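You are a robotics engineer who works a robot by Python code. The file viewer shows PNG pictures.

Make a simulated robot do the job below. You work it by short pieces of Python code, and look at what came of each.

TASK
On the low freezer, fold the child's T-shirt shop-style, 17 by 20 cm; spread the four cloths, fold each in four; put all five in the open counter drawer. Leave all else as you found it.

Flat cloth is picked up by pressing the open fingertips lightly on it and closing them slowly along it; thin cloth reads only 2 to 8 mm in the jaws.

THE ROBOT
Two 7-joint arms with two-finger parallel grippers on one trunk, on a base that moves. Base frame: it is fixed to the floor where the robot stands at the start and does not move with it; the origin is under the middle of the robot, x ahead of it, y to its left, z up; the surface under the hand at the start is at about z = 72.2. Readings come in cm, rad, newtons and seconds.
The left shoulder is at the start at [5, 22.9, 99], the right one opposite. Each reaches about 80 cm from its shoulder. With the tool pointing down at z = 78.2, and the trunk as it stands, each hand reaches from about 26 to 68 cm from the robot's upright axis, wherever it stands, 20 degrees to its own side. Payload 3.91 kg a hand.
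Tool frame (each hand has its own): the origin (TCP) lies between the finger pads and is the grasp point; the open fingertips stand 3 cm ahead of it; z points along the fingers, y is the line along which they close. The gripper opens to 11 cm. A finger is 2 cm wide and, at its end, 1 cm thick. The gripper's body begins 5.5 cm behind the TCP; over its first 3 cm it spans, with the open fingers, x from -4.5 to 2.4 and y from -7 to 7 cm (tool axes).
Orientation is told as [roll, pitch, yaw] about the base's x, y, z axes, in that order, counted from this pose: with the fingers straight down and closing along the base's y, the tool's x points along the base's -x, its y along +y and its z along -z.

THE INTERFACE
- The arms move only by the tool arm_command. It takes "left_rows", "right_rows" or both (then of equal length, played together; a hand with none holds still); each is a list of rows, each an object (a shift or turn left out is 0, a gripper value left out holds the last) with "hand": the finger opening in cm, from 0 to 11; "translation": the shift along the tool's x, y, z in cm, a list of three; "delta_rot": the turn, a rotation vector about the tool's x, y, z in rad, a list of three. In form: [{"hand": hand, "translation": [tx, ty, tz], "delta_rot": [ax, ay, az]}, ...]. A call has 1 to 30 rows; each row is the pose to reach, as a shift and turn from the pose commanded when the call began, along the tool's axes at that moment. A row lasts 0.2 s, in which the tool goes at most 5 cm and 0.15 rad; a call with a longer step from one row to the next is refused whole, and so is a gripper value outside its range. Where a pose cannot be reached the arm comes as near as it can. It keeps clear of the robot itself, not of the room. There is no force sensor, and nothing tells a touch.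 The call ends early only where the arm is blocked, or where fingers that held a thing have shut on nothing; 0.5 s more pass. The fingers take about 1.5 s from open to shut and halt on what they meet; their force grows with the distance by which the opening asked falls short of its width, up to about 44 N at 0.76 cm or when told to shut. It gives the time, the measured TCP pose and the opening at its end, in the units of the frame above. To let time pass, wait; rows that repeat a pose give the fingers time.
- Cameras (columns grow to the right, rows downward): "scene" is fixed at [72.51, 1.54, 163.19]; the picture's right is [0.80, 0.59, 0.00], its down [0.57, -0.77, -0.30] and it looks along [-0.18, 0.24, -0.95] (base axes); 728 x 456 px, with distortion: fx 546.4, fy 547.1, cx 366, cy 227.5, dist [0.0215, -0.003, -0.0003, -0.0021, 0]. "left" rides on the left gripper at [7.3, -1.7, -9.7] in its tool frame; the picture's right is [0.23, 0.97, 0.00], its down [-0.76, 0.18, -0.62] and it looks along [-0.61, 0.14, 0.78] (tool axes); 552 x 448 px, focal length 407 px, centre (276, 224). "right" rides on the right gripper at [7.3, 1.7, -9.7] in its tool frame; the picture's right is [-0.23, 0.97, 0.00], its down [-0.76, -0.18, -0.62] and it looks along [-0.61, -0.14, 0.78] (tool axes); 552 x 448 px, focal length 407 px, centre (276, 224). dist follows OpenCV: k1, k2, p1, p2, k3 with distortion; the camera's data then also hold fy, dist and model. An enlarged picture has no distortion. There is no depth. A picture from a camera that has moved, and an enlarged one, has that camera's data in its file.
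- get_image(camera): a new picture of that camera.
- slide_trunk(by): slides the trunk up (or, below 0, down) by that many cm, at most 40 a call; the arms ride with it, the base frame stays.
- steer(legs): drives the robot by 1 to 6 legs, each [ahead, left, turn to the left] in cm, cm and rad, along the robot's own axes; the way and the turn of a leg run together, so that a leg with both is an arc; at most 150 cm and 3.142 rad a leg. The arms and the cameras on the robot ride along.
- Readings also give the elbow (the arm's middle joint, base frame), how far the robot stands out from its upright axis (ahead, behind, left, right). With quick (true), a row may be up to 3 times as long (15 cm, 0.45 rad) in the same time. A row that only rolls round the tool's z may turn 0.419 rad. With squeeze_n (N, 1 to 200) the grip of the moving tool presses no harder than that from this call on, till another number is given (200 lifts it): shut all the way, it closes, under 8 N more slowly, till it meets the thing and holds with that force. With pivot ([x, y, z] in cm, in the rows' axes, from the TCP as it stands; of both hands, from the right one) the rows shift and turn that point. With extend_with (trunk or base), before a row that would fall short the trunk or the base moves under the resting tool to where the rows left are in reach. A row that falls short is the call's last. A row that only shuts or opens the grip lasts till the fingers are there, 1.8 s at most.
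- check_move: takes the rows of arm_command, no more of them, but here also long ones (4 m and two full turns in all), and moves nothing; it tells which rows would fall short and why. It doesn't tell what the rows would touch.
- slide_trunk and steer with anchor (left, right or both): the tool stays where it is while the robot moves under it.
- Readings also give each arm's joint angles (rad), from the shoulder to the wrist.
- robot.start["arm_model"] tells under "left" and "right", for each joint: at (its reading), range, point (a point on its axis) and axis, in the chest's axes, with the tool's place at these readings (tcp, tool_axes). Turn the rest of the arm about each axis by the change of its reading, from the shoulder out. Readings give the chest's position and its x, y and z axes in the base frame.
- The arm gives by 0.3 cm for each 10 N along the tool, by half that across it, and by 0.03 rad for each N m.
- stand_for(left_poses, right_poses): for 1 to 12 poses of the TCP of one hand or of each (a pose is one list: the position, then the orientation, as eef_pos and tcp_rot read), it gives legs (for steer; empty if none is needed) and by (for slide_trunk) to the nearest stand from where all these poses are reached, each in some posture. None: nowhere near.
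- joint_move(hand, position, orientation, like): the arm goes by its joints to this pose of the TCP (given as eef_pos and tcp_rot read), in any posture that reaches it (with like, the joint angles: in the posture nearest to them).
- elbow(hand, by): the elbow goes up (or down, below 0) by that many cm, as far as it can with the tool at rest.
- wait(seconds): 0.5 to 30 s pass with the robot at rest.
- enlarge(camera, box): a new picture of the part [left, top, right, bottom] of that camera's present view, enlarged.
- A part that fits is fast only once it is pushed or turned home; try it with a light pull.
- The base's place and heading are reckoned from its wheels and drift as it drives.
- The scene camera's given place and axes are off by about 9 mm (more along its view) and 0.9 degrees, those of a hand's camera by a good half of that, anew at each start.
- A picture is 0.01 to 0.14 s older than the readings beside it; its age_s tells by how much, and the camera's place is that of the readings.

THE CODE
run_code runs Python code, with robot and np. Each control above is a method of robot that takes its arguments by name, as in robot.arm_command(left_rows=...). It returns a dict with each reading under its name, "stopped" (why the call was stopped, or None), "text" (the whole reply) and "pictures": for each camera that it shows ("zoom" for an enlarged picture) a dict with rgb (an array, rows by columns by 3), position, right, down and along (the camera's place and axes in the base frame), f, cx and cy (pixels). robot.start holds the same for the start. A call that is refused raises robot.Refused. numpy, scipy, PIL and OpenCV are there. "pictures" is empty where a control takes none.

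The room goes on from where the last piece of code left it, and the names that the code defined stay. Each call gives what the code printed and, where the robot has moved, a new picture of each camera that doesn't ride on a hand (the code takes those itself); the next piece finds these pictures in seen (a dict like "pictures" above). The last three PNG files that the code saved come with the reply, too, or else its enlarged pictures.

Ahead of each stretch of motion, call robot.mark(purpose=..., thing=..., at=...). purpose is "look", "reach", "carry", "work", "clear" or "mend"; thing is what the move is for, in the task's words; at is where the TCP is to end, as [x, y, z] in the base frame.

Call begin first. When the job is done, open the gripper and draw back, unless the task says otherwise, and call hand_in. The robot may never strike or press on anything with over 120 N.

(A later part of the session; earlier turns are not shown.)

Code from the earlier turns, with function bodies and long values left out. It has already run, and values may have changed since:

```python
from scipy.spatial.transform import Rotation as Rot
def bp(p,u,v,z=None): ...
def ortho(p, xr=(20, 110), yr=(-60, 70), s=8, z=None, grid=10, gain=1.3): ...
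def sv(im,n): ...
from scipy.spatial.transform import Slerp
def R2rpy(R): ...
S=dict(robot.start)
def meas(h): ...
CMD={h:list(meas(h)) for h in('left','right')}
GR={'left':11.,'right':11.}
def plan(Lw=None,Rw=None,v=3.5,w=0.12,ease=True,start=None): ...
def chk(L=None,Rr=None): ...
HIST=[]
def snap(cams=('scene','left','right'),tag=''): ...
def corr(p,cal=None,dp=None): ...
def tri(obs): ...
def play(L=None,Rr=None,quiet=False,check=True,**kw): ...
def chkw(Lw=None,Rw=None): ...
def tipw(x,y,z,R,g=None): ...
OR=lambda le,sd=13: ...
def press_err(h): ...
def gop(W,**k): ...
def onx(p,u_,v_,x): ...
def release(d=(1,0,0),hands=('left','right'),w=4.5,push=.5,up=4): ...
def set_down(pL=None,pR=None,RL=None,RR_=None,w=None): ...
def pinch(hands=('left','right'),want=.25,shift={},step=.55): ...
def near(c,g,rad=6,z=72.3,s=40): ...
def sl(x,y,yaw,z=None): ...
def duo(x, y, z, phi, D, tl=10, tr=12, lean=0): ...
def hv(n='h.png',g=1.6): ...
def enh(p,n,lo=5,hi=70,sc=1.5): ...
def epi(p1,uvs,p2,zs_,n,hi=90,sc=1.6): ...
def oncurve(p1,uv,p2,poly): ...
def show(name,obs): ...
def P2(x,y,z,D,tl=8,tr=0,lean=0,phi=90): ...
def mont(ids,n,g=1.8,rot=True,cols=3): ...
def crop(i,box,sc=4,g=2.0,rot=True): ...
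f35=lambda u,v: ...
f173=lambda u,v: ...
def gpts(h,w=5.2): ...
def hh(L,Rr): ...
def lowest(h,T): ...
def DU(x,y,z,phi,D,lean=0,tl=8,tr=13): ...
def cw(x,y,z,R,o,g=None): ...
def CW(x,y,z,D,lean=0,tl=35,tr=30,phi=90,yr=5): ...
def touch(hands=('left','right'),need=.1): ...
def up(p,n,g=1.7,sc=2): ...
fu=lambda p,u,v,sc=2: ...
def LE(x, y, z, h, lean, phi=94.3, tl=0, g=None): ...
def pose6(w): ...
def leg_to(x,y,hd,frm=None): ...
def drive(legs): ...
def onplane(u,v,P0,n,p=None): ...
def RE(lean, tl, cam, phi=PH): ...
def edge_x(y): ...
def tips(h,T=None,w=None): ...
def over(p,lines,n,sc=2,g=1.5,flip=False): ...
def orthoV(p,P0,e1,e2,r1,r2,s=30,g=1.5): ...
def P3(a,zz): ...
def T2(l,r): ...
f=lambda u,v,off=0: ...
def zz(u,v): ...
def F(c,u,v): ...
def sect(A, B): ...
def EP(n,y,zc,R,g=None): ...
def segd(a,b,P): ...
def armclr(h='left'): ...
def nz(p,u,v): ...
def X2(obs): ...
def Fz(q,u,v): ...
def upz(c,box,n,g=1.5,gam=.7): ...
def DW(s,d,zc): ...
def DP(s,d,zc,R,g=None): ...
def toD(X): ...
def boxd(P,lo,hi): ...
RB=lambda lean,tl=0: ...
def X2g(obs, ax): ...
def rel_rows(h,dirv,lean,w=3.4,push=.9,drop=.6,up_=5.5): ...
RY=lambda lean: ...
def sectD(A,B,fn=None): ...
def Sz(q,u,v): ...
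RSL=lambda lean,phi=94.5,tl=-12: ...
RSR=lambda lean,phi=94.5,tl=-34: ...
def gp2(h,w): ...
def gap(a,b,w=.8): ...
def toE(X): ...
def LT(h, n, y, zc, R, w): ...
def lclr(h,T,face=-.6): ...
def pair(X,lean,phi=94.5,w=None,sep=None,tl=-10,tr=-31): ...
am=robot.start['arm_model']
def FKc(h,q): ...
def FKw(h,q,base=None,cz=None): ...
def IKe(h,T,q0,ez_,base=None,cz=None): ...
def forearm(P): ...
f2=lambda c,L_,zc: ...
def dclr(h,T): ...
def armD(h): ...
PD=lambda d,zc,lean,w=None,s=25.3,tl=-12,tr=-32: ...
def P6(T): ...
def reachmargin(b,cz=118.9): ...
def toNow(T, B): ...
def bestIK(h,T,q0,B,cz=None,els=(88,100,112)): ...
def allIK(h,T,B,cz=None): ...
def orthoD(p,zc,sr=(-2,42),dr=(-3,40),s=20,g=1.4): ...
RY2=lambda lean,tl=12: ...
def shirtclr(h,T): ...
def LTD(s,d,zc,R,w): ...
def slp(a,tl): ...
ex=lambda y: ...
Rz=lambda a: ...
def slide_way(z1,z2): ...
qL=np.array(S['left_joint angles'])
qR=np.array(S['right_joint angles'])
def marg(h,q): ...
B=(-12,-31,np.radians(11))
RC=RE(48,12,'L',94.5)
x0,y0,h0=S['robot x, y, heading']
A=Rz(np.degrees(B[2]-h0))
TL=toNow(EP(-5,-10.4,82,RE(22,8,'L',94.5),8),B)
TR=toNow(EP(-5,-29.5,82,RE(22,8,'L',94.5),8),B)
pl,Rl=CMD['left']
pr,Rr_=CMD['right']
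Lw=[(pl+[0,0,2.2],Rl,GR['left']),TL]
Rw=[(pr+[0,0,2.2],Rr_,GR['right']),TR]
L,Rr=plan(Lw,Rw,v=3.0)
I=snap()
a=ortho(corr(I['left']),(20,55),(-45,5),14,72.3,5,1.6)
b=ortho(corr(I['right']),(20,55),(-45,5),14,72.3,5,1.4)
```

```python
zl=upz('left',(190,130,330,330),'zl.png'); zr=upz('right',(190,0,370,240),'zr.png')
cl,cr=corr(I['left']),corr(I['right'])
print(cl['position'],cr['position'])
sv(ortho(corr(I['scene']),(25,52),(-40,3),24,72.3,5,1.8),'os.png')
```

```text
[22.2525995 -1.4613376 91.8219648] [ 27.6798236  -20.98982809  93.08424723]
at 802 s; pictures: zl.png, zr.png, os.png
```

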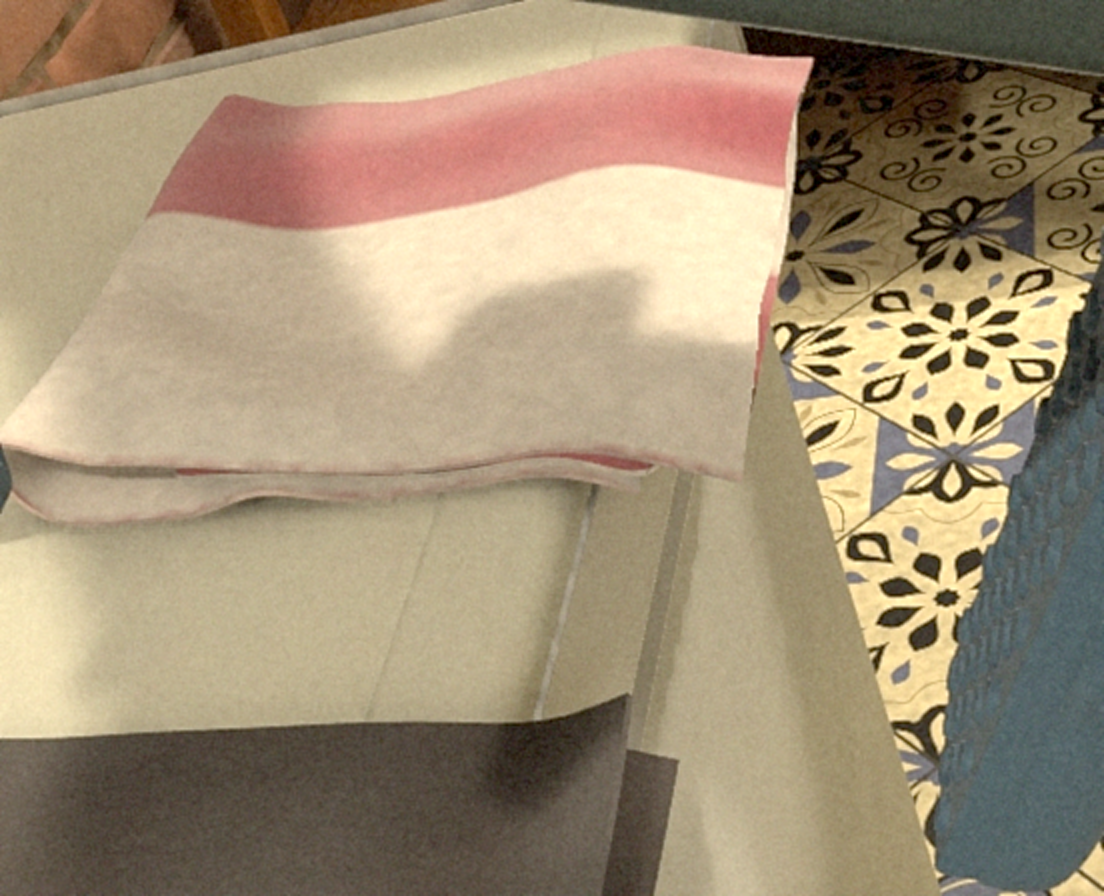

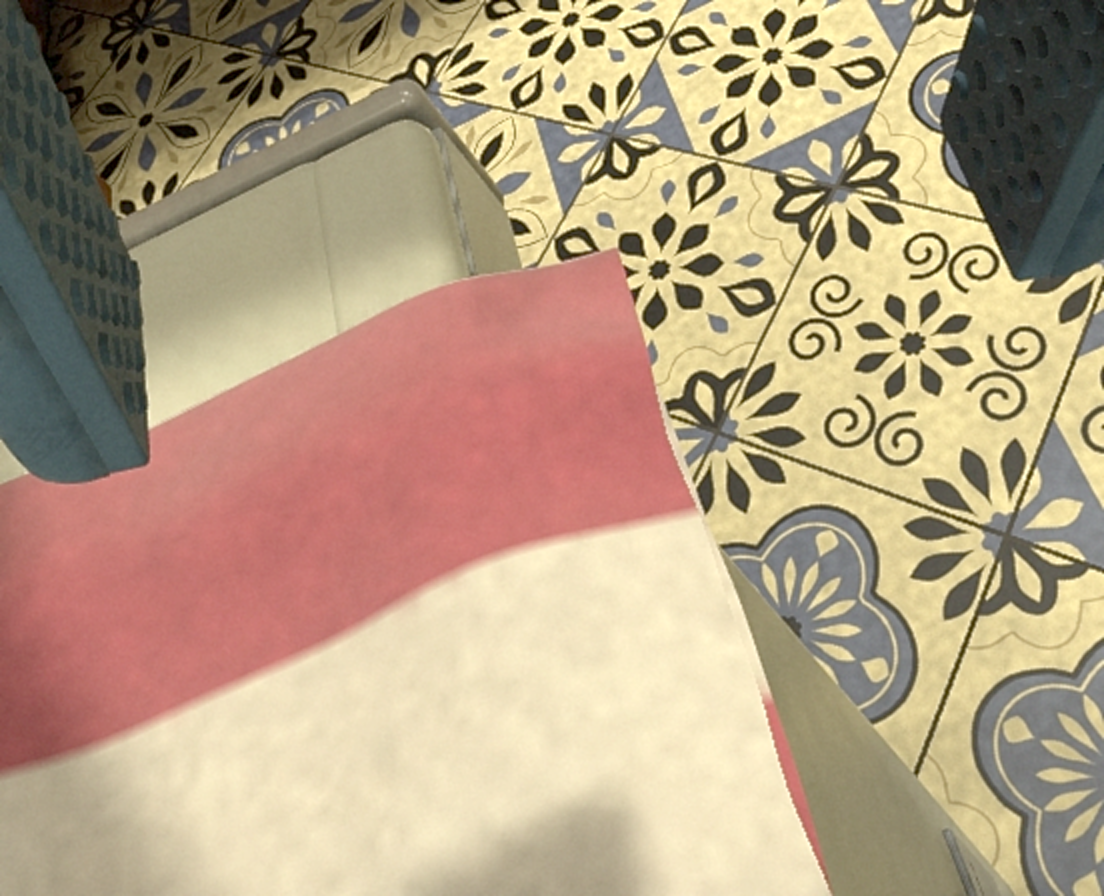

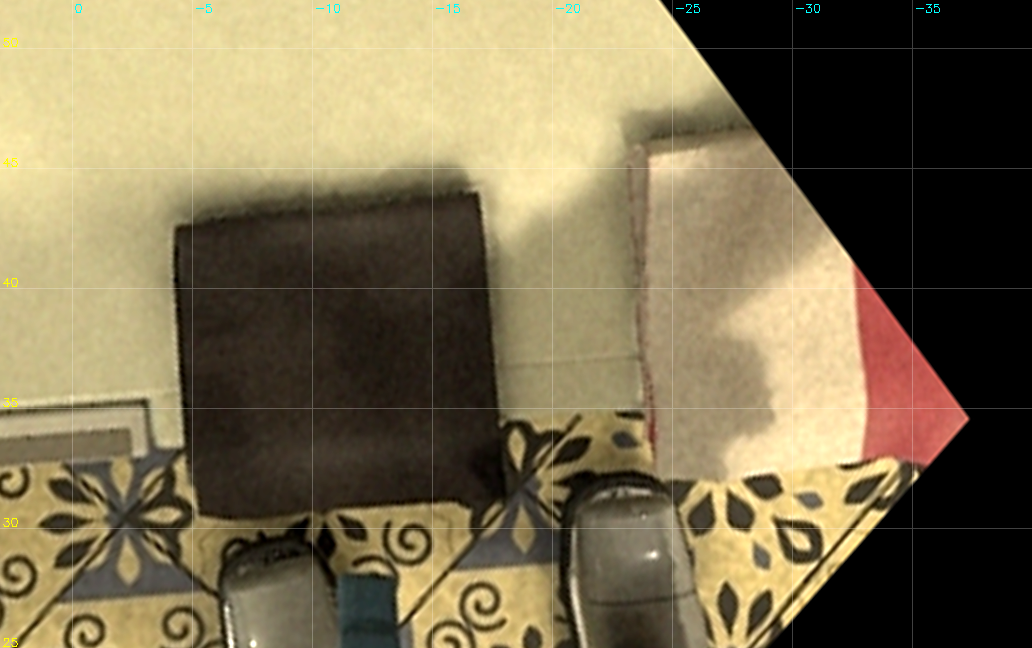

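```python
ql,qr=corr(dict(zl,cam='left')),corr(dict(zr,cam='right'))
N=lambda X:np.round([X[0]-edge_x(X[1]),X[1],X[2]],2).tolist()
print('groove L',[N(bp(*Fz(ql,u,v),72.1)) for u,v in((440,497),(370,718))])
print('groove R',[N(bp(*Fz(qr,u,v),72.1)) for u,v in((315,162),(338,330))])
print('hilite L',[N(bp(*Fz(ql,u,v),71.9)) for u,v in((590,510),(540,715))])
print('hilite R',[N(bp(*Fz(qr,u,v),71.9)) for u,v in((440,130),(472,272))])
print('face bottom L',[N(bp(*Fz(ql,u,v),67.8)) for u,v in((675,480),(630,690))])
print('st corner',[ (N(X),e) for X,e in [tri([Fz(ql,813,57),Fz(qr,618,248)]),tri([Fz(ql,783,187),Fz(qr,695,512)]),tri([Fz(ql,777,272),Fz(qr,768,697)]),tri([Fz(ql,226,97),F(cr,182,691)])]])
for zc in(72.3,71.8): print('st low corner',N(bp(*Fz(ql,650,470),zc)),N(bp(*Fz(ql,636,490),zc)),'top',N(bp(*Fz(ql,742,482),zc)))
for zc in(72.9,72.3,71.8): print('br',N(bp(*Fz(ql,678,760),zc)),N(bp(*Fz(ql,628,694),zc)),N(bp(*F(cl,583,893),zc)),N(bp(*F(cl,565,893),zc)))
cs=corr(I['scene'])
```

```text
groove L [[2.72, -23.4, 72.1], [2.59, -18.15, 72.1]]
groove R [[2.3, -42.31, 72.1], [2.35, -37.96, 72.1]]
hilite L [[-0.25, -23.06, 71.9], [-0.32, -18.4, 71.9]]
hilite R [[-0.43, -41.96, 71.9], [-0.4, -38.23, 71.9]]
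face bottom L [[0.19, -28.3, 67.8], [0.18, -22.5, 67.8]]
st corner [([-3.08, -37.26, 72.16], [0.13, 0.13]), ([-2.96, -31.99, 72.26], [0.11, 0.11]), ([-3.16, -29.03, 72.29], [0.09, 0.09]), ([11.22, -36.43, 74.01], [0.22, 0.22])]
st low corner [-1.41, -23.57, 72.3] [-1.24, -23.07, 72.3] top [-3.12, -23.12, 72.3]
st low corner [-1.16, -24.13, 71.8] [-0.99, -23.63, 71.8] top [-2.92, -23.68, 71.8]
br [-3.16, -16.74, 72.9] [-2.19, -17.96, 72.9] [-3.23, -7.36, 72.9] [-2.78, -7.29, 72.9]
br [-2.91, -17.22, 72.3] [-1.91, -18.48, 72.3] [-2.98, -7.55, 72.3] [-2.52, -7.47, 72.3]
br [-2.7, -17.63, 71.8] [-1.67, -18.91, 71.8] [-2.77, -7.71, 71.8] [-2.3, -7.62, 71.8]
at 802 s; pictures: none, as the robot has not moved
```

```python
def UT(n,y,zc,R,w,g=None):
    b=R[:,1]*np.sign(R[2,1]); X=np.array([edge_x(y)+n,y,zc])-b*w/2
    return tipw(*X,R,g)
YB,YS=-10.7,-30.0
RD=RE(22,4,'L',94.5)
Lw=[EP(-3.0,YB,77.0,RE(40,12,'L',94.5)),EP(-2.1,YB,72.7,RC)]
Rw=[UT(2.9,YS,76.2,RD,7.9),UT(3.0,YS,72.75,RD,7.9)]
L,Rr=plan(Lw,Rw,v=2.2,w=.09); print(len(L),chk(L,Rr)[:300]); print(hh(L,Rr)); print(lclr('left',L,-.35)[-4:]); print(lclr('right',Rr,-.7)[-4:])
Rw2=[UT(1.5,YS,72.75,RD,7.9),UT(1.4,YS,73.6,RE(27,7,'L',94.5),7.9),EP(-0.7,YS,72.7,RE(44,12,'L',94.5))]
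print(chkw(None,Rw+Rw2)[:400]); print(hh([EP(-.3,YB,72.7,RC)]*3,Rw2))
```

```text
7 every row is in reach
[5.3 5.9 6.3 6.7 6.9 7.  6.9]
[[ 6.41 15.55 13.76]
 [ 5.15 13.63 11.93]
 [ 4.18 11.77 10.12]
 [ 3.43 11.12  9.49]]
[[ 4.14 13.9  11.25]
 [ 2.75 12.19  9.5 ]
 [ 1.16 10.72  8.  ]
 [ 0.6  10.22  7.49]]
every row is in reach
[6.7 6.  4.9]
at 802 s; pictures: scene
```

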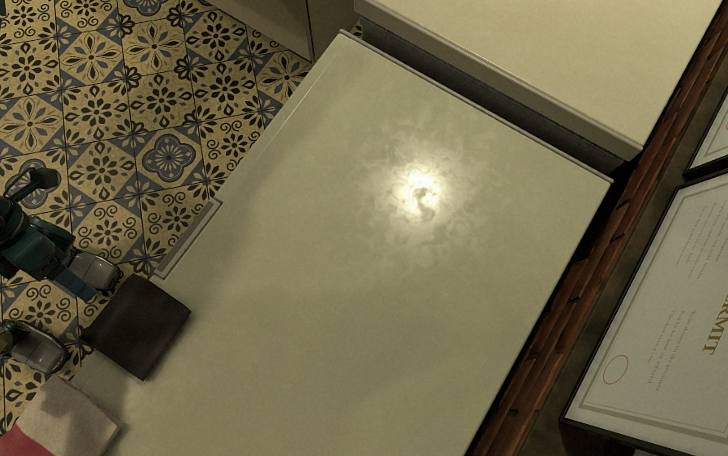

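```python
play(L,Rr); print(press_err('right'))
I=snap(('left','right')); up(I['left'],'l.png',1.8); up(I['right'],'r.png')
```

```text
left pos [ 29.77 -10.35  74.65] rpy [ 48.7  -7.9 -94.4] w 8.1 err [ 0.02 -0.09  0.02] aerr 0.002 elb [5.5, 14.32, 105.02]
  right pos [ 33.7  -30.18  74.08] rpy [ 22.2  -3.7 -87. ] w 7.9 err [-0.09 -0.01  0.08] aerr 0.003 elb [27.3, -52.71, 110.62]
  t 804.0 chest [-11.97, -30.94, 119.14] base [-11.79, -30.9, 0.199]
0.08116646416623041
at 804 s; pictures: scene, l.png, r.png
```

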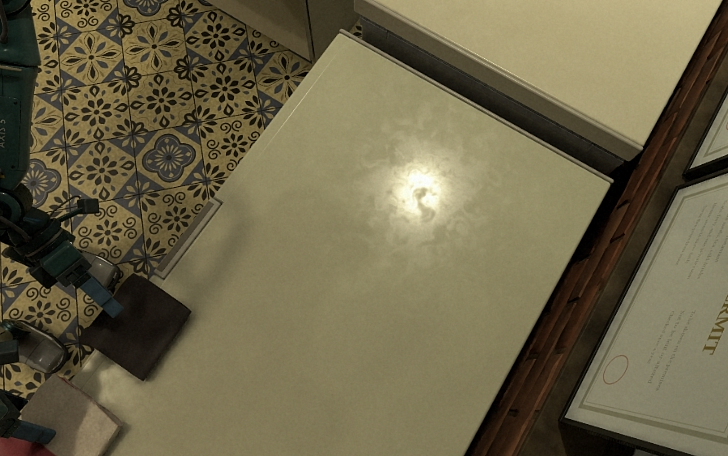

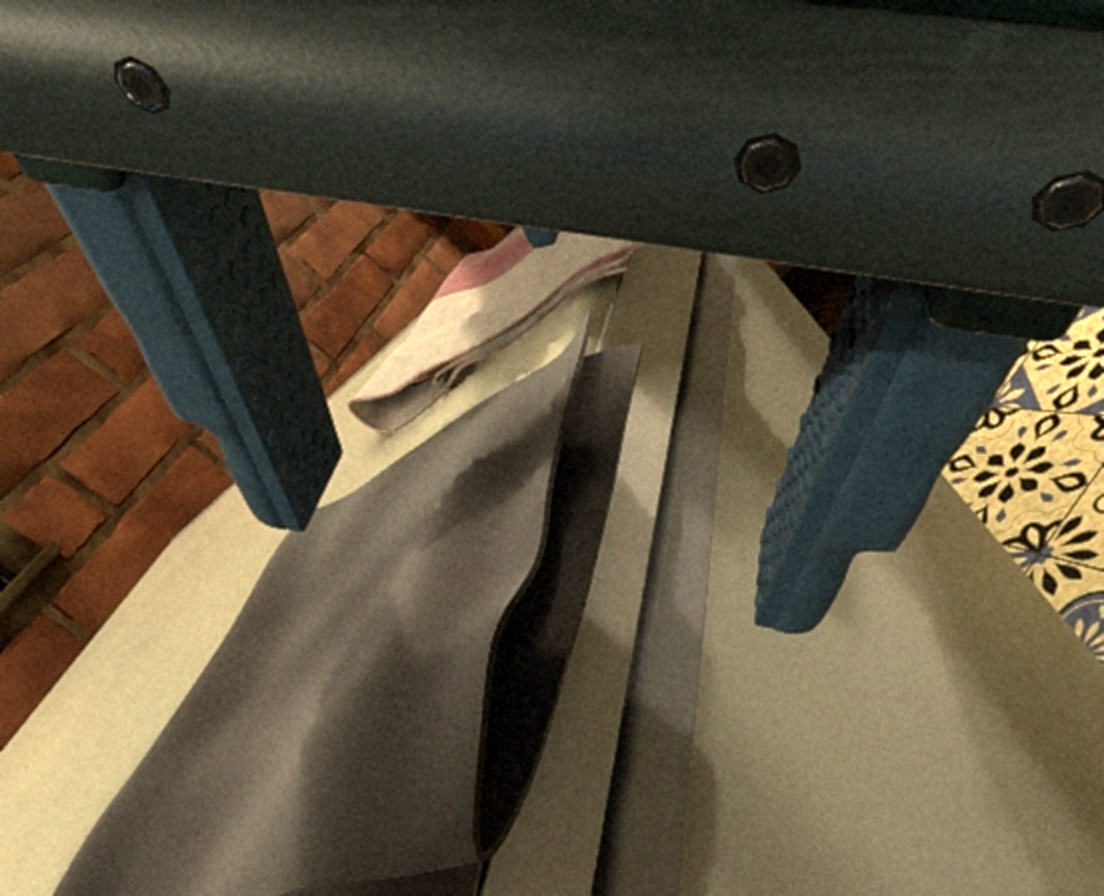

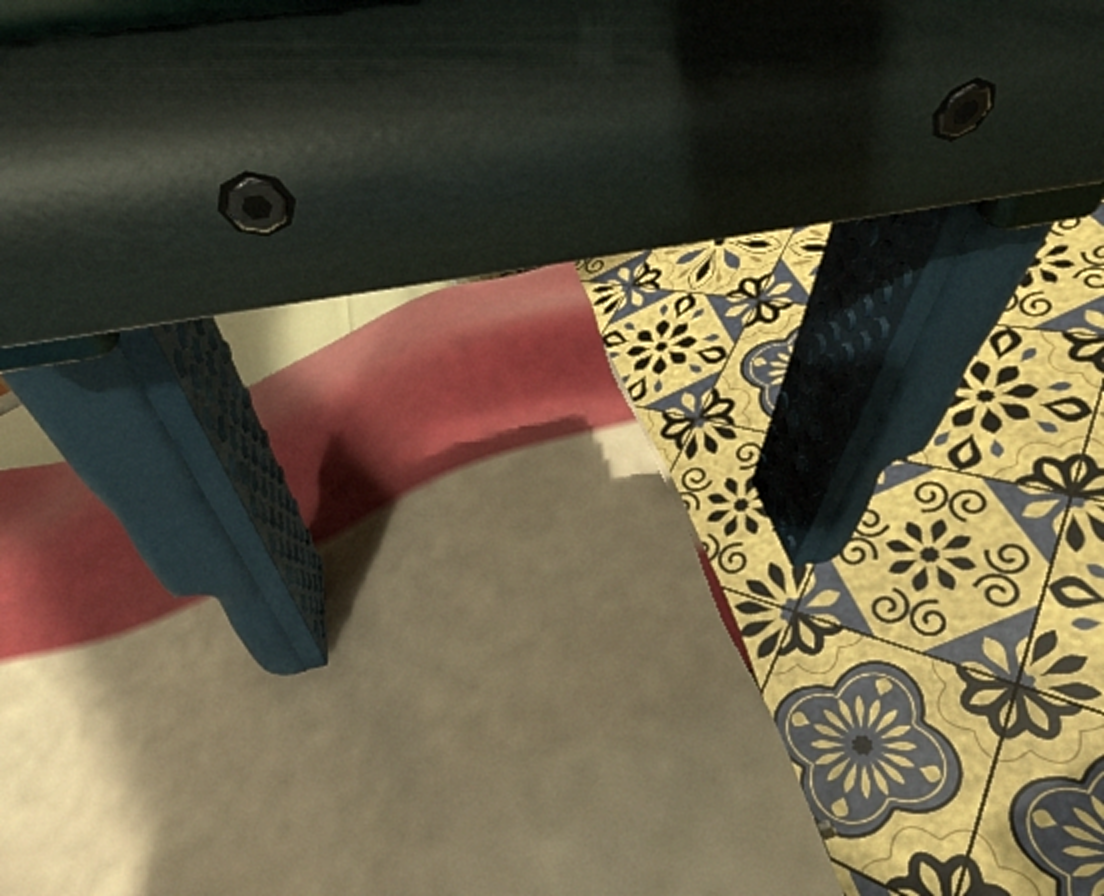

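```python
z1=upz('left',(200,230,400,345),'z1.png'); z2=upz('left',(190,0,390,230),'z2.png',2.0,.6)
cl=corr(I['left']); print(cl['position'])
for zc in (72.3,71.8,71.2): print(zc,[N(bp(*F(cl,u,v),zc)) for u,v in((640,347),(605,530),(570,660),(535,770),(492,853))])
for zc in (73.2,72.6): print(zc,[N(bp(*F(cl,u,v),zc)) for u,v in((588,312),(550,500),(500,630),(480,760),(480,853))])
```

```text
[21.74532547 -1.42601226 78.32599315]
72.3 [[-3.21, -16.67, 72.3], [-3.58, -10.49, 72.3], [-3.51, -7.82, 72.3], [-3.35, -6.11, 72.3], [-2.91, -5.06, 72.3]]
71.8 [[-2.52, -17.93, 71.8], [-2.92, -11.24, 71.8], [-2.84, -8.35, 71.8], [-2.67, -6.5, 71.8], [-2.19, -5.36, 71.8]]
71.2 [[-1.69, -19.45, 71.2], [-2.12, -12.14, 71.2], [-2.04, -8.98, 71.2], [-1.85, -6.96, 71.2], [-1.33, -5.72, 71.2]]
73.2 [[-1.92, -18.34, 73.2], [-3.05, -10.7, 73.2], [-2.86, -7.94, 73.2], [-3.42, -5.73, 73.2], [-3.98, -4.53, 73.2]]
72.6 [[-0.79, -20.32, 72.6], [-2.05, -11.79, 72.6], [-1.84, -8.7, 72.6], [-2.46, -6.24, 72.6], [-3.1, -4.9, 72.6]]
at 804 s; pictures: z1.png, z2.png
```

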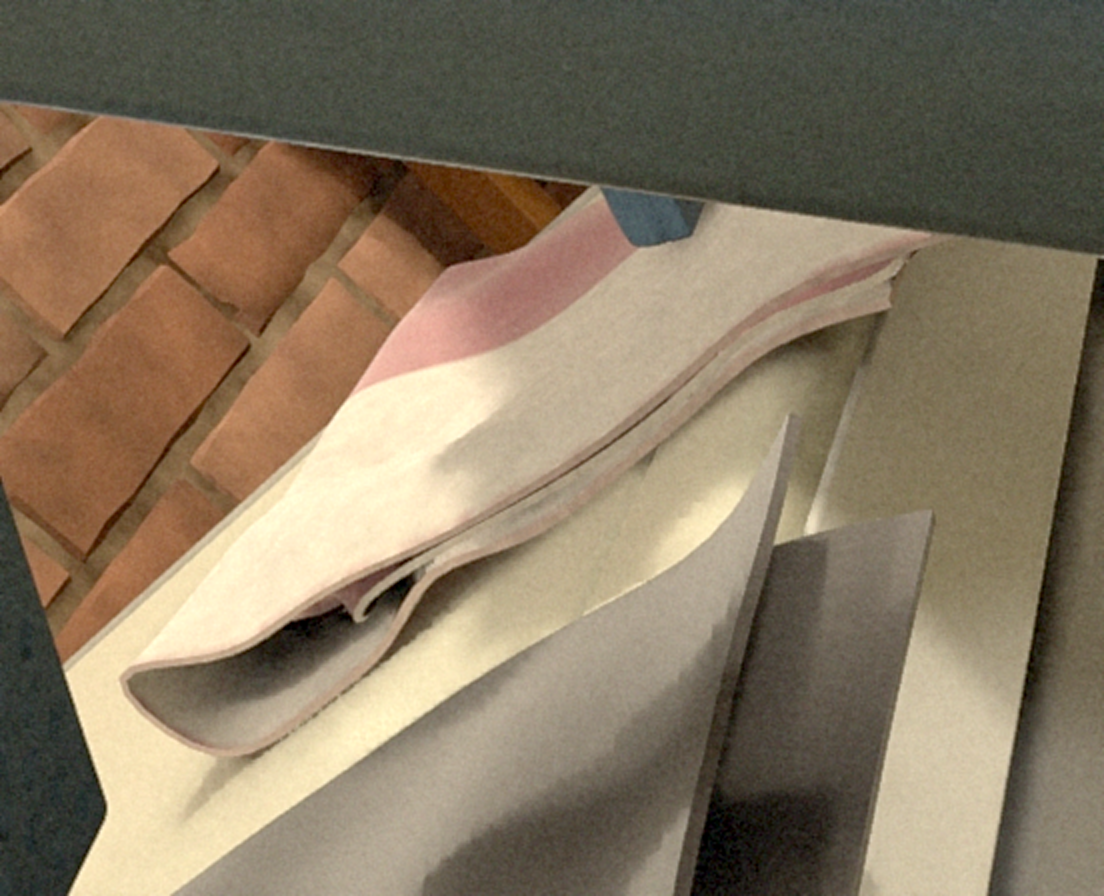

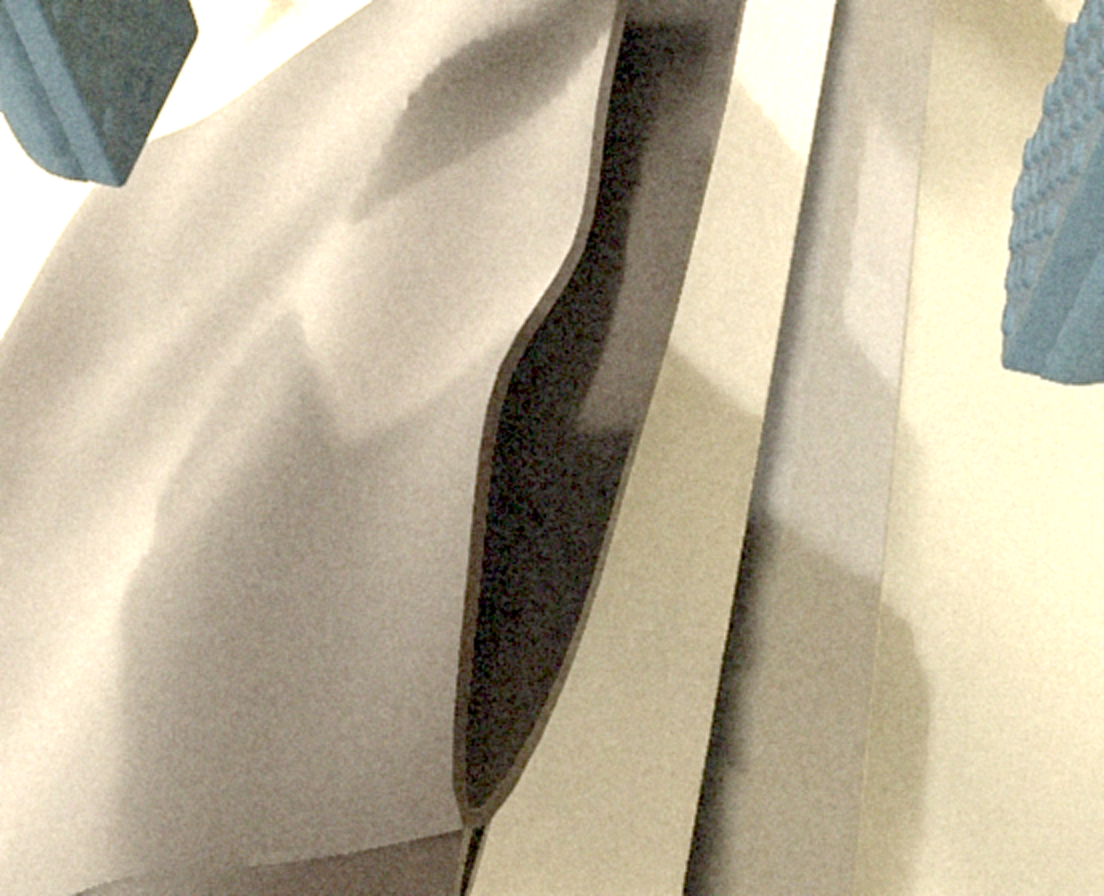

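```python
robot.mark(purpose='reach',thing='striped and brown cloths (draw out, then clamp the overhang)',at=list(EP(-.6,YS,72.7,RC)[0]))
Rw=[UT(2.95,YS,72.6,RD,7.9),UT(1.25,YS,72.6,RD,7.9)]
Lw=[EP(-2.0,YB,72.65,RC),EP(-0.5,YB,72.6,RC)]
L,Rr=plan(Lw,Rw,v=.5); print(len(L)); play(L,Rr); print(press_err('right'))
z1=upz('left',(200,230,400,345),'z1.png'); I=snap(('left','right')); up(I['left'],'l.png',1.8); up(I['right'],'r.png')
```

```text
5
  left pos [ 31.38 -10.29  74.57] rpy [ 48.7  -7.9 -94.4] w 8.1 err [ 0.03 -0.03  0.04] aerr 0.002 elb [6.19, 13.8, 105.11]
  right pos [ 32.04 -30.2   73.98] rpy [ 22.5  -3.7 -87.1] w 7.92 err [ 0.   -0.03  0.13] aerr 0.008 elb [27.32, -52.61, 110.52]
  t 805.5 chest [-11.99, -30.94, 119.13] base [-11.79, -30.91, 0.199]
0.13116646416624178
at 806 s; pictures: scene, z1.png, l.png, r.png
```

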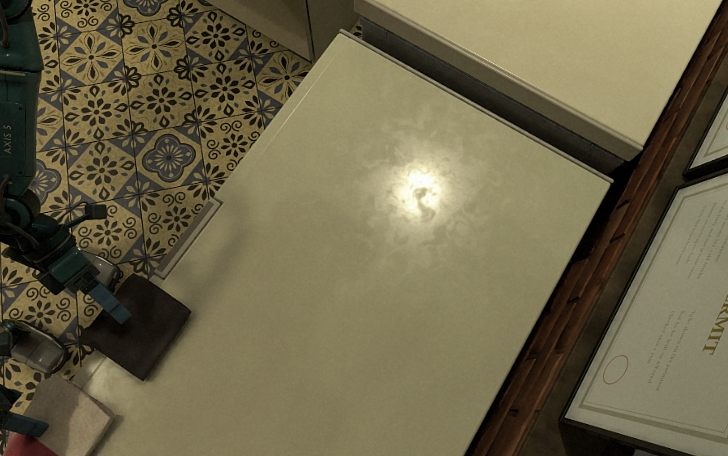

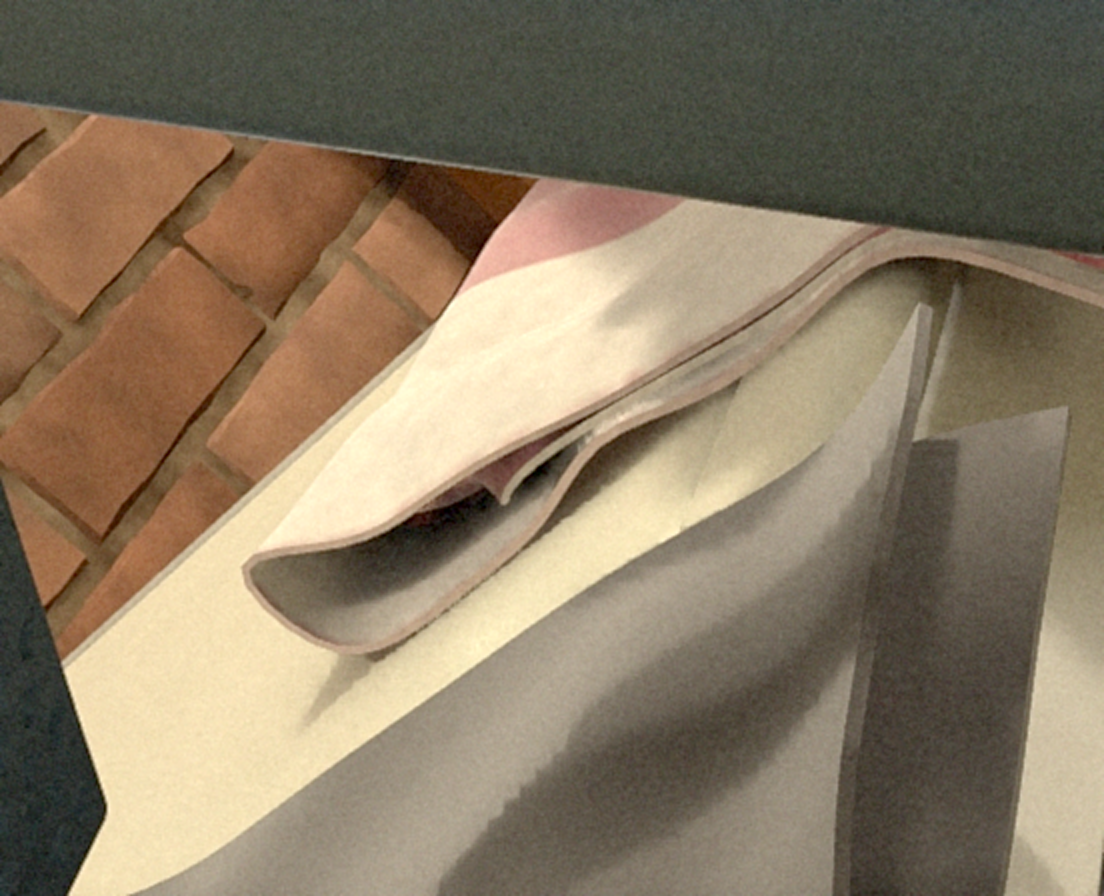

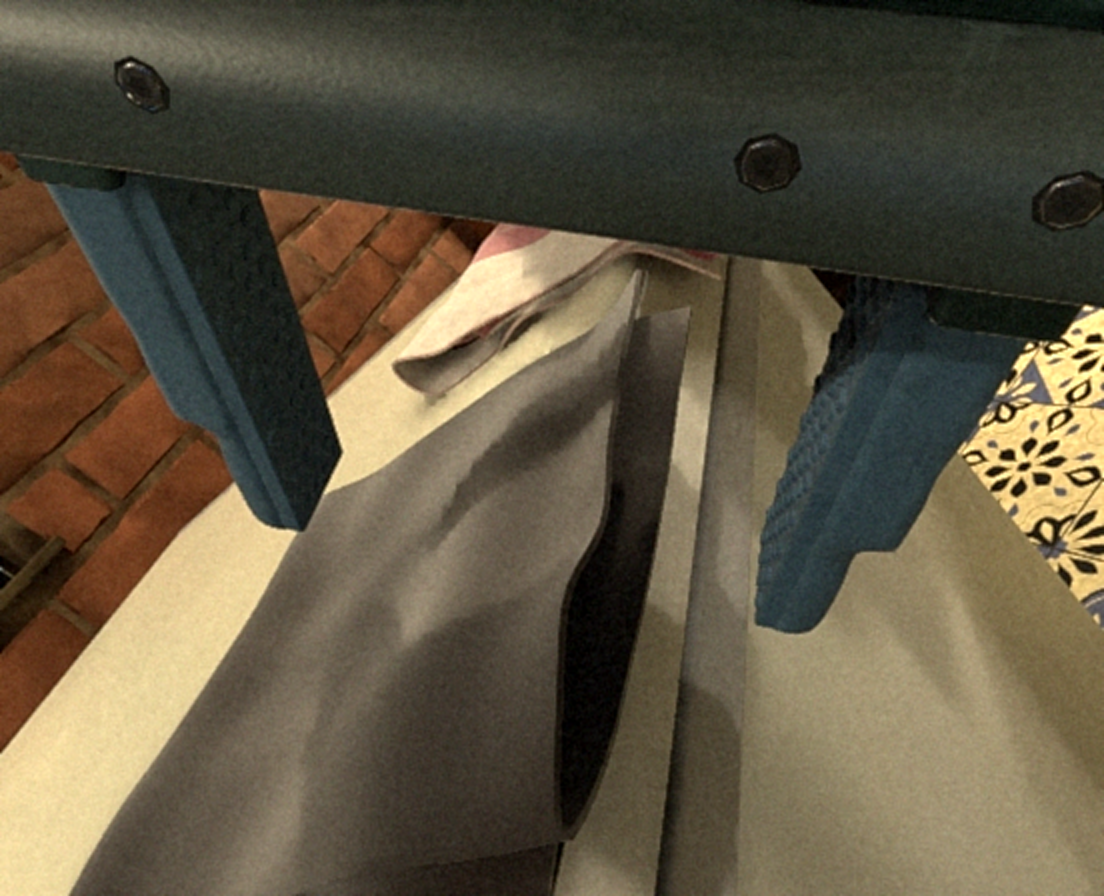

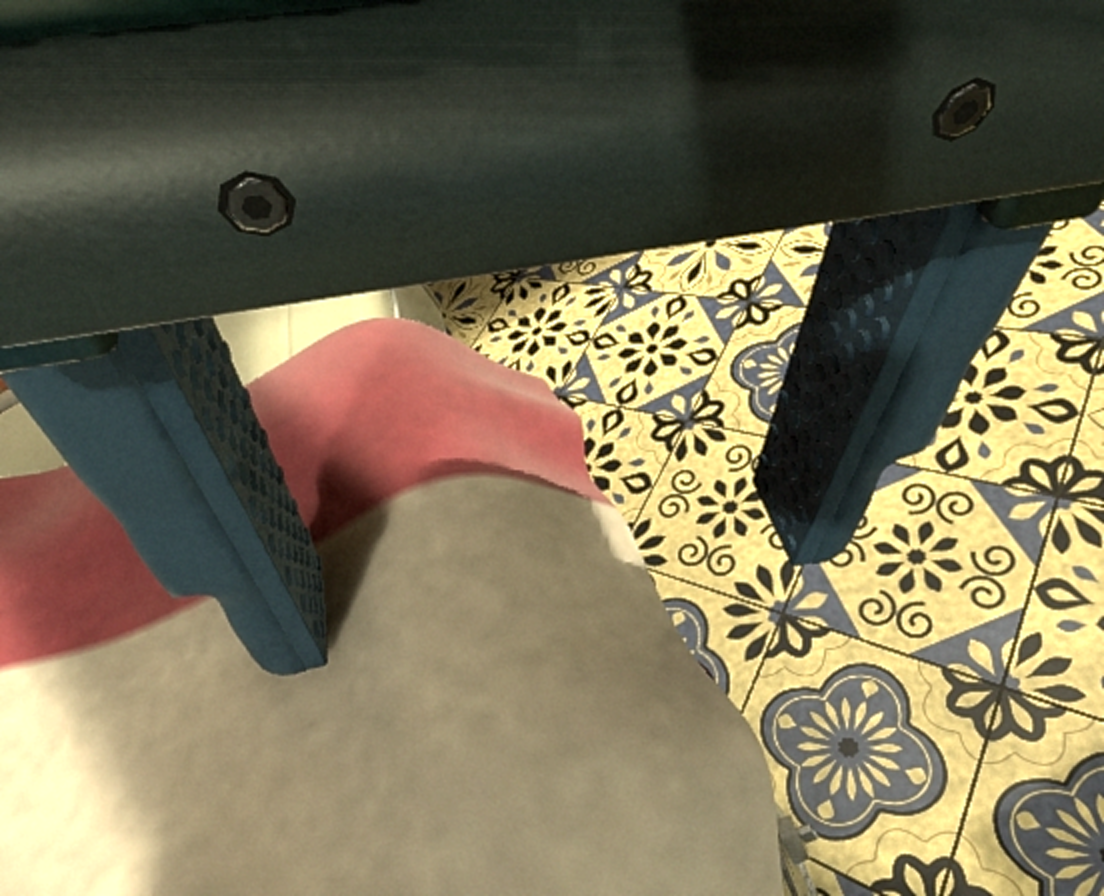

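```python
cr=corr(I['right']); cl=corr(I['left'])
for nm,uv in(('stripe end',(612,505)),('mid',(700,665)),('near',(778,790)),('corner',(545,380))):
    print(nm,[N(bp(*F(cr,*uv),zc))+[round(float(np.hypot(N(bp(*F(cr,*uv),zc))[0]+.3,zc-72.7)),1)] for zc in(71.5,70.8,70.1,69.4)])
print('lower pair corner',[N(bp(*F(cl,720,275),zc)) for zc in(72,71.5,71,70.5)])
print('lower finger',N(meas('right')[0]+2.95*meas('right')[1][:,2]-3.95*meas('right')[1][:,1]*np.sign(meas('right')[1][2,1])))
sv(ortho(corr(snap(('scene',))['scene']),(25,52),(-40,3),24,71.5,5,1.8),'os.png')
```

```text
stripe end [[-3.64, -30.88, 71.5, 3.5], [-3.54, -31.39, 70.8, 3.8], [-3.44, -31.9, 70.1, 4.1], [-3.35, -32.41, 69.4, 4.5]]
mid [[-4.05, -27.63, 71.5, 3.9], [-3.97, -27.93, 70.8, 4.1], [-3.9, -28.24, 70.1, 4.4], [-3.83, -28.55, 69.4, 4.8]]
near [[-4.39, -25.69, 71.5, 4.3], [-4.34, -25.88, 70.8, 4.5], [-4.29, -26.07, 70.1, 4.8], [-4.24, -26.26, 69.4, 5.1]]
corner [[-3.23, -34.41, 71.5, 3.2], [-3.11, -35.13, 70.8, 3.4], [-2.99, -35.86, 70.1, 3.7], [-2.86, -36.58, 69.4, 4.2]]
lower pair corner [[-3.65, -18.18, 72.0], [-3.14, -19.53, 71.5], [-2.64, -20.87, 71.0], [-2.13, -22.22, 70.5]]
lower finger [-6.06, -30.6, 69.75]
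at 806 s; pictures: os.png
```

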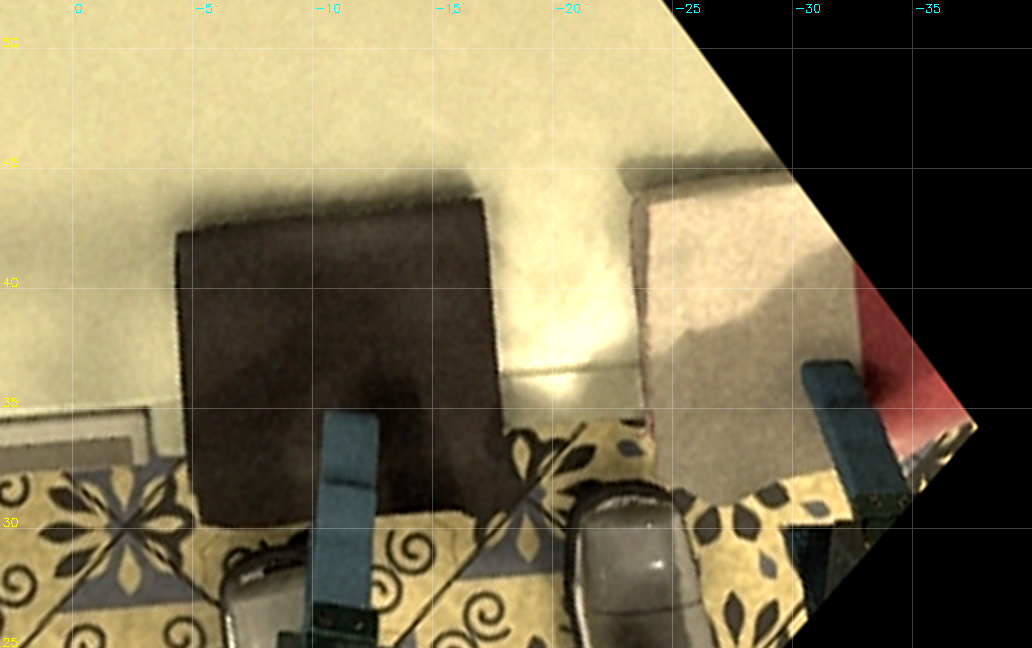

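```python
print(S['right_joint angles'],S['left_joint angles'])
for lean,tl in((48,12),(55,12),(55,18),(60,14),(60,20),(65,18)):
    R_=RE(lean,tl,'L',94.5)
    W=[LT('right',-6.2,YS,68.6,RE(35,8,'L',94.5),8),LT('right',-4.5,YS,67.8,R_,8),LT('right',-1.3,YS,67.8,R_,8),LT('right',-1.3,YS,72.3,R_,.5)]
    Wl=[LT('left',-.9,YB,69.4,R_,8),LT('left',-.8,YB,72.3,R_,.5)]
    print(lean,tl,chkw(None,W)[:170],'|',chkw(Wl,None)[:100],lclr('right',W,-.7)[2:].tolist(),hh([CMD['left']+[8.1]]*2+Wl,W))
```

```text
[1.325, 0.248, -2.213, 1.614, -2.349, 1.07, 0.374] [1.028, 0.651, -1.984, 1.703, -0.206, -0.754, 0.367]
48 12 every row is in reach | every row is in reach [[0.47, 6.99, 5.35], [0.45, 10.02, 8.35]] [5.3 4.6 4.8 5. ]
55 12 every row is in reach | every row is in reach [[0.45, 7.46, 5.79], [0.44, 10.04, 8.37]] [5.3 4.7 4.8 5. ]
55 18 every row is in reach | every row is in reach [[0.39, 6.19, 5.32], [0.35, 8.77, 7.9]] [5.3 3.2 4.3 4.7]
60 14 every row is in reach | every row is in reach [[0.41, 7.4, 5.99], [0.4, 9.64, 8.24]] [5.3 4.1 4.8 4.9]
60 20 every row is in reach | every row is in reach [[0.35, 6.1, 5.49], [0.31, 8.33, 7.74]] [5.3 2.8 4.  4.4]
65 18 every row is in reach | every row is in reach [[0.35, 6.91, 6.03], [0.33, 8.78, 7.93]] [5.3 3.2 4.4 4.7]
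at 806 s; pictures: scene
```

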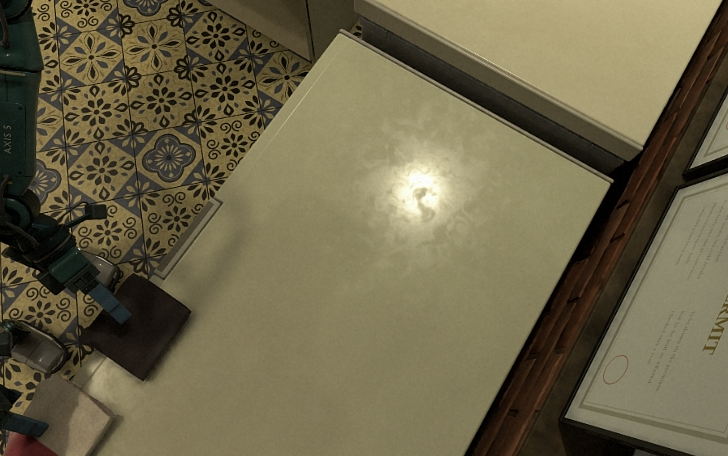

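```python
RS=RE(60,12,'L',94.5); RBn=RE(56,12,'L',94.5)
Rw=[UT(1.35,YS,73.6,RE(26,5,'L',94.5),7.9),UT(.3,YS,74.6,RE(48,10,'L',94.5),7.9),LT('right',-3.8,YS,67.9,RS,7.9)[:2]+(None,),LT('right',-1.3,YS,68.0,RS,7.9)[:2]+(None,)]
pl,Rl=CMD['left']; E=LT('left',-.9,YB,69.3,RBn,8.1)
sl=Slerp([0,1],Rot.from_matrix(np.array([Rl,RBn])))
Lw=[(pl+(E[0]-pl)*f,sl(g).as_matrix(),None) for f,g in((.03,.1),(.35,.6),(.65,1),(1,1))]
L,Rr=plan(Lw,Rw,v=1.2,w=.11); print(len(L),chk(L,Rr)[:300]); print(hh(L,Rr)); print(lclr('right',Rr,-.7)[:,0],lclr('left',L,-.35)[:,0])
play(L,Rr)
print(S['right_joint angles'],S['left_joint angles'])
I=snap(('left','right')); up(I['left'],'l.png',1.8); up(I['right'],'r.png')
```

```text
10 every row is in reach
[6.5 6.3 6.1 5.9 5.7 5.4 4.8 4.9 4.9 4.9]
[1.04 1.7  2.01 2.22 2.4  2.44 2.54 2.33 1.01 0.45] [2.62 2.44 2.22 1.98 1.71 1.36 0.96 0.68 0.44 0.35]
  left pos [ 32.96 -10.14  74.37] rpy [ 56.5  -6.7 -95.4] w 8.1 err [-0.   -0.04  0.1 ] aerr 0.002 elb [5.28, 13.1, 103.19]
  right pos [ 33.61 -29.47  72.94] rpy [ 60.4  -5.9 -95.9] w 7.9 err [-0.07 -0.04  0.08] aerr 0.003 elb [24.01, -46.11, 104.31]
  t 808.9 chest [-11.96, -30.94, 119.12] base [-11.79, -30.9, 0.199]
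[1.121, 0.016, -2.374, 1.41, -2.866, 1.557, 0.829] [0.939, 0.635, -1.92, 1.623, -0.436, -0.764, 0.461]
at 809 s; pictures: scene, l.png, r.png
```

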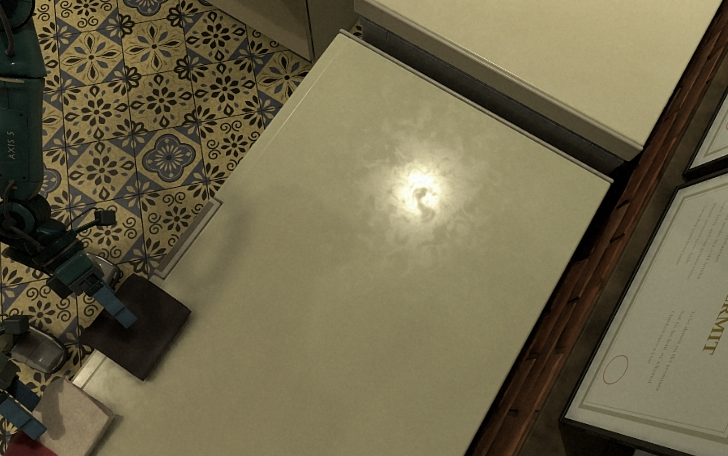

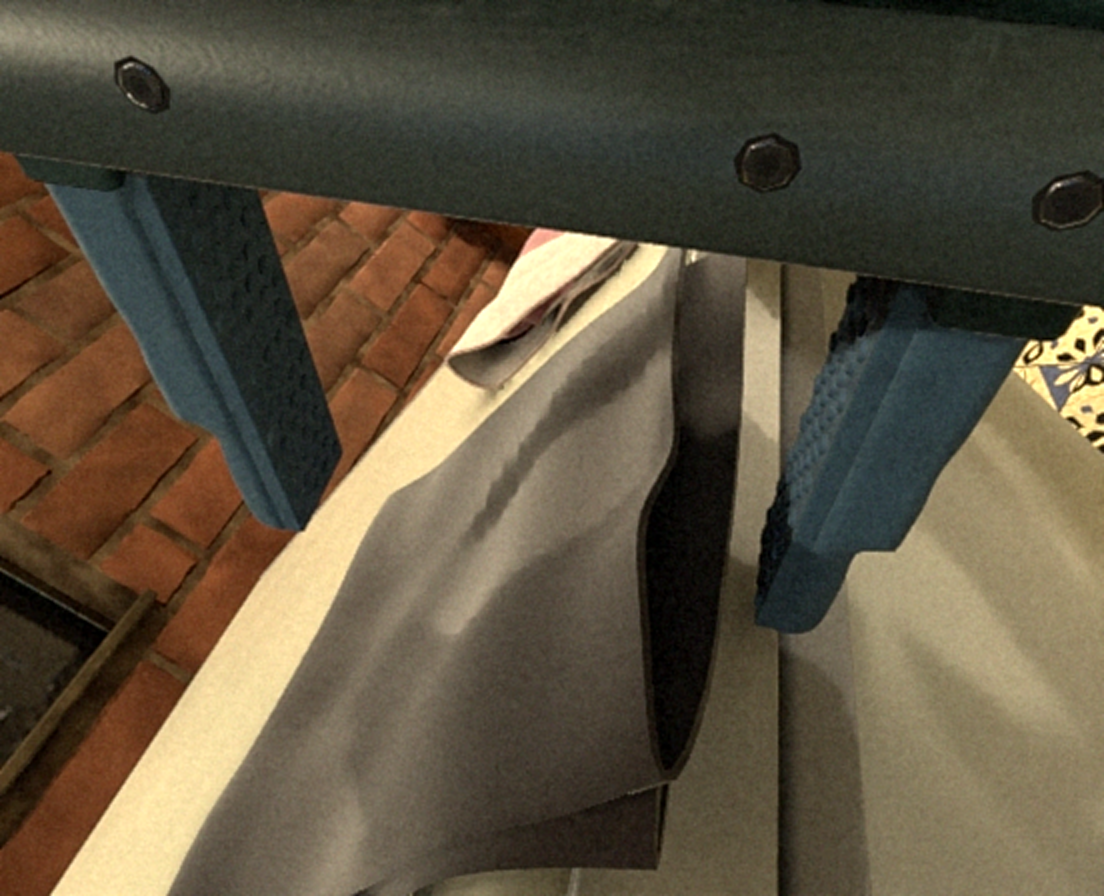

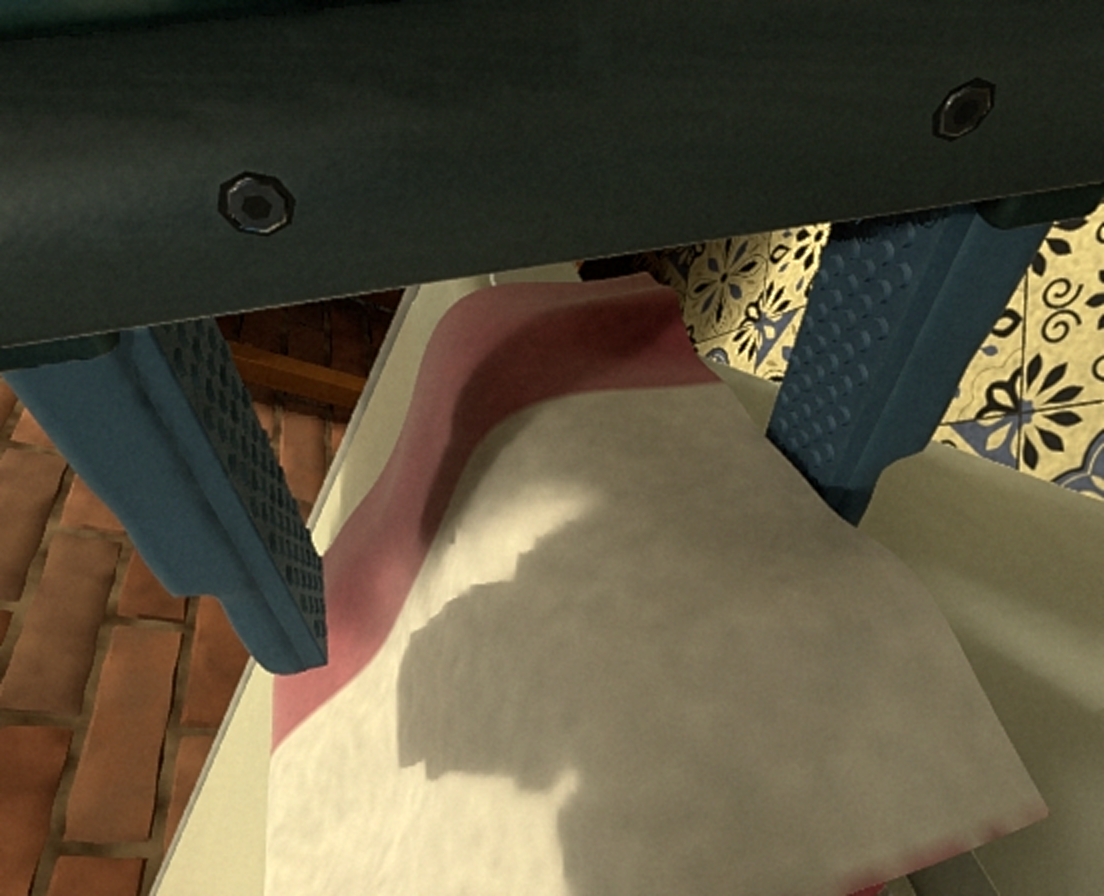

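```python
cr2=corr(I['right']); X,e=tri([F(cr,612,505),F(cr2,720,382)]); print(N(X),e)
X,e=tri([F(cr,545,380),F(cr2,645,273)]); print(N(X),e)
for uv in((800,470),(890,552),(1047,812)): print([N(bp(*F(cr2,*uv),zc)) for zc in(71,70.3,69.6)])
cl2=corr(I['left']); X,e=tri([F(cl,570,838),F(cl2,675,778)]); print('brown loop',N(X),e)
X,e=tri([F(cl,690,309),F(corr(HIST[[i for i,p in enumerate(HIST) if p['cam']=='left'][-4]]),638,574)]); print('brown layer2 corner',N(X),e)
for zc in(72.5,72,71.5): print(N(bp(*F(cl2,660,868),zc)),N(bp(*F(cl2,668,785),zc)),N(bp(*F(cl2,735,530),zc)))
```

```text
[-3.15, -31.88, 69.71] [0.34, 0.34]
[-2.76, -36.71, 69.21] [0.09, 0.09]
[[-3.86, -27.66, 71.0], [-3.51, -28.29, 70.3], [-3.15, -28.92, 69.6]]
[[-4.16, -25.94, 71.0], [-3.83, -26.4, 70.3], [-3.51, -26.87, 69.6]]
[[-3.86, -23.13, 71.0], [-3.51, -23.32, 70.3], [-3.15, -23.52, 69.6]]
brown loop [-2.91, -4.98, 72.32] [0.01, 0.01]
brown layer2 corner [-2.75, -17.54, 71.95] [0.04, 0.04]
[-3.09, -4.01, 72.5] [-3.07, -4.78, 72.5] [-3.72, -7.79, 72.5]
[-2.46, -4.32, 72.0] [-2.43, -5.18, 72.0] [-3.15, -8.52, 72.0]
[-1.83, -4.63, 71.5] [-1.79, -5.57, 71.5] [-2.59, -9.25, 71.5]
at 809 s; pictures: none, as the robot has not moved
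```

```python
PR=[(-1.0,68.15,7.9),(-1.25,68.7,7.5),(-1.7,69.35,7.1),(-1.95,70.05,6.7),(-2.05,70.75,6.3),(-2.0,71.4,5.9),(-1.8,71.95,5.5),(-1.45,72.3,5.1),(-1.1,72.4,4.7)]
PL=[(-.9,69.5,7.9),(-.9,69.9,7.5),(-.9,70.3,7.1),(-.9,70.7,6.7),(-.92,71.1,6.3),(-.92,71.5,5.9),(-.9,71.9,5.5),(-.8,72.2,5.1),(-.7,72.35,4.7)]
Rr=[LT('right',n,YS,zc,RS,w) for n,zc,w in PR]; L=[LT('left',n,YB,zc,RBn,w) for n,zc,w in PL]
print(chk(L,Rr)[:200],hh(L,Rr)); print(lclr('right',Rr,-.6)[:,0],lclr('left',L,-.3)[:,0])
play(L,Rr)
I=snap(('left','right')); up(I['left'],'l.png',1.8); up(I['right'],'r.png')
```

```text
every row is in reach [4.9 4.9 5.  5.  5.1 5.1 5.1 5.  5. ]
[0.22 0.47 0.92 1.17 1.27 1.22 1.02 0.68 0.38] [0.43 0.43 0.43 0.43 0.45 0.45 0.43 0.33 0.26]
  left pos [ 32.22 -10.2   75.95] rpy [ 56.7  -6.5 -95.5] w 4.73 err [ 0.   -0.03  0.04] aerr 0.003 elb [5.0, 14.0, 103.9]
  right pos [ 33.06 -29.51  75.9 ] rpy [ 60.5  -6.1 -96. ] w 4.72 err [-0.03 -0.02  0.02] aerr 0.003 elb [25.2, -46.41, 106.4]
  t 811.0 chest [-11.95, -30.93, 119.09] base [-11.79, -30.9, 0.199]
at 811 s; pictures: scene, l.png, r.png
```

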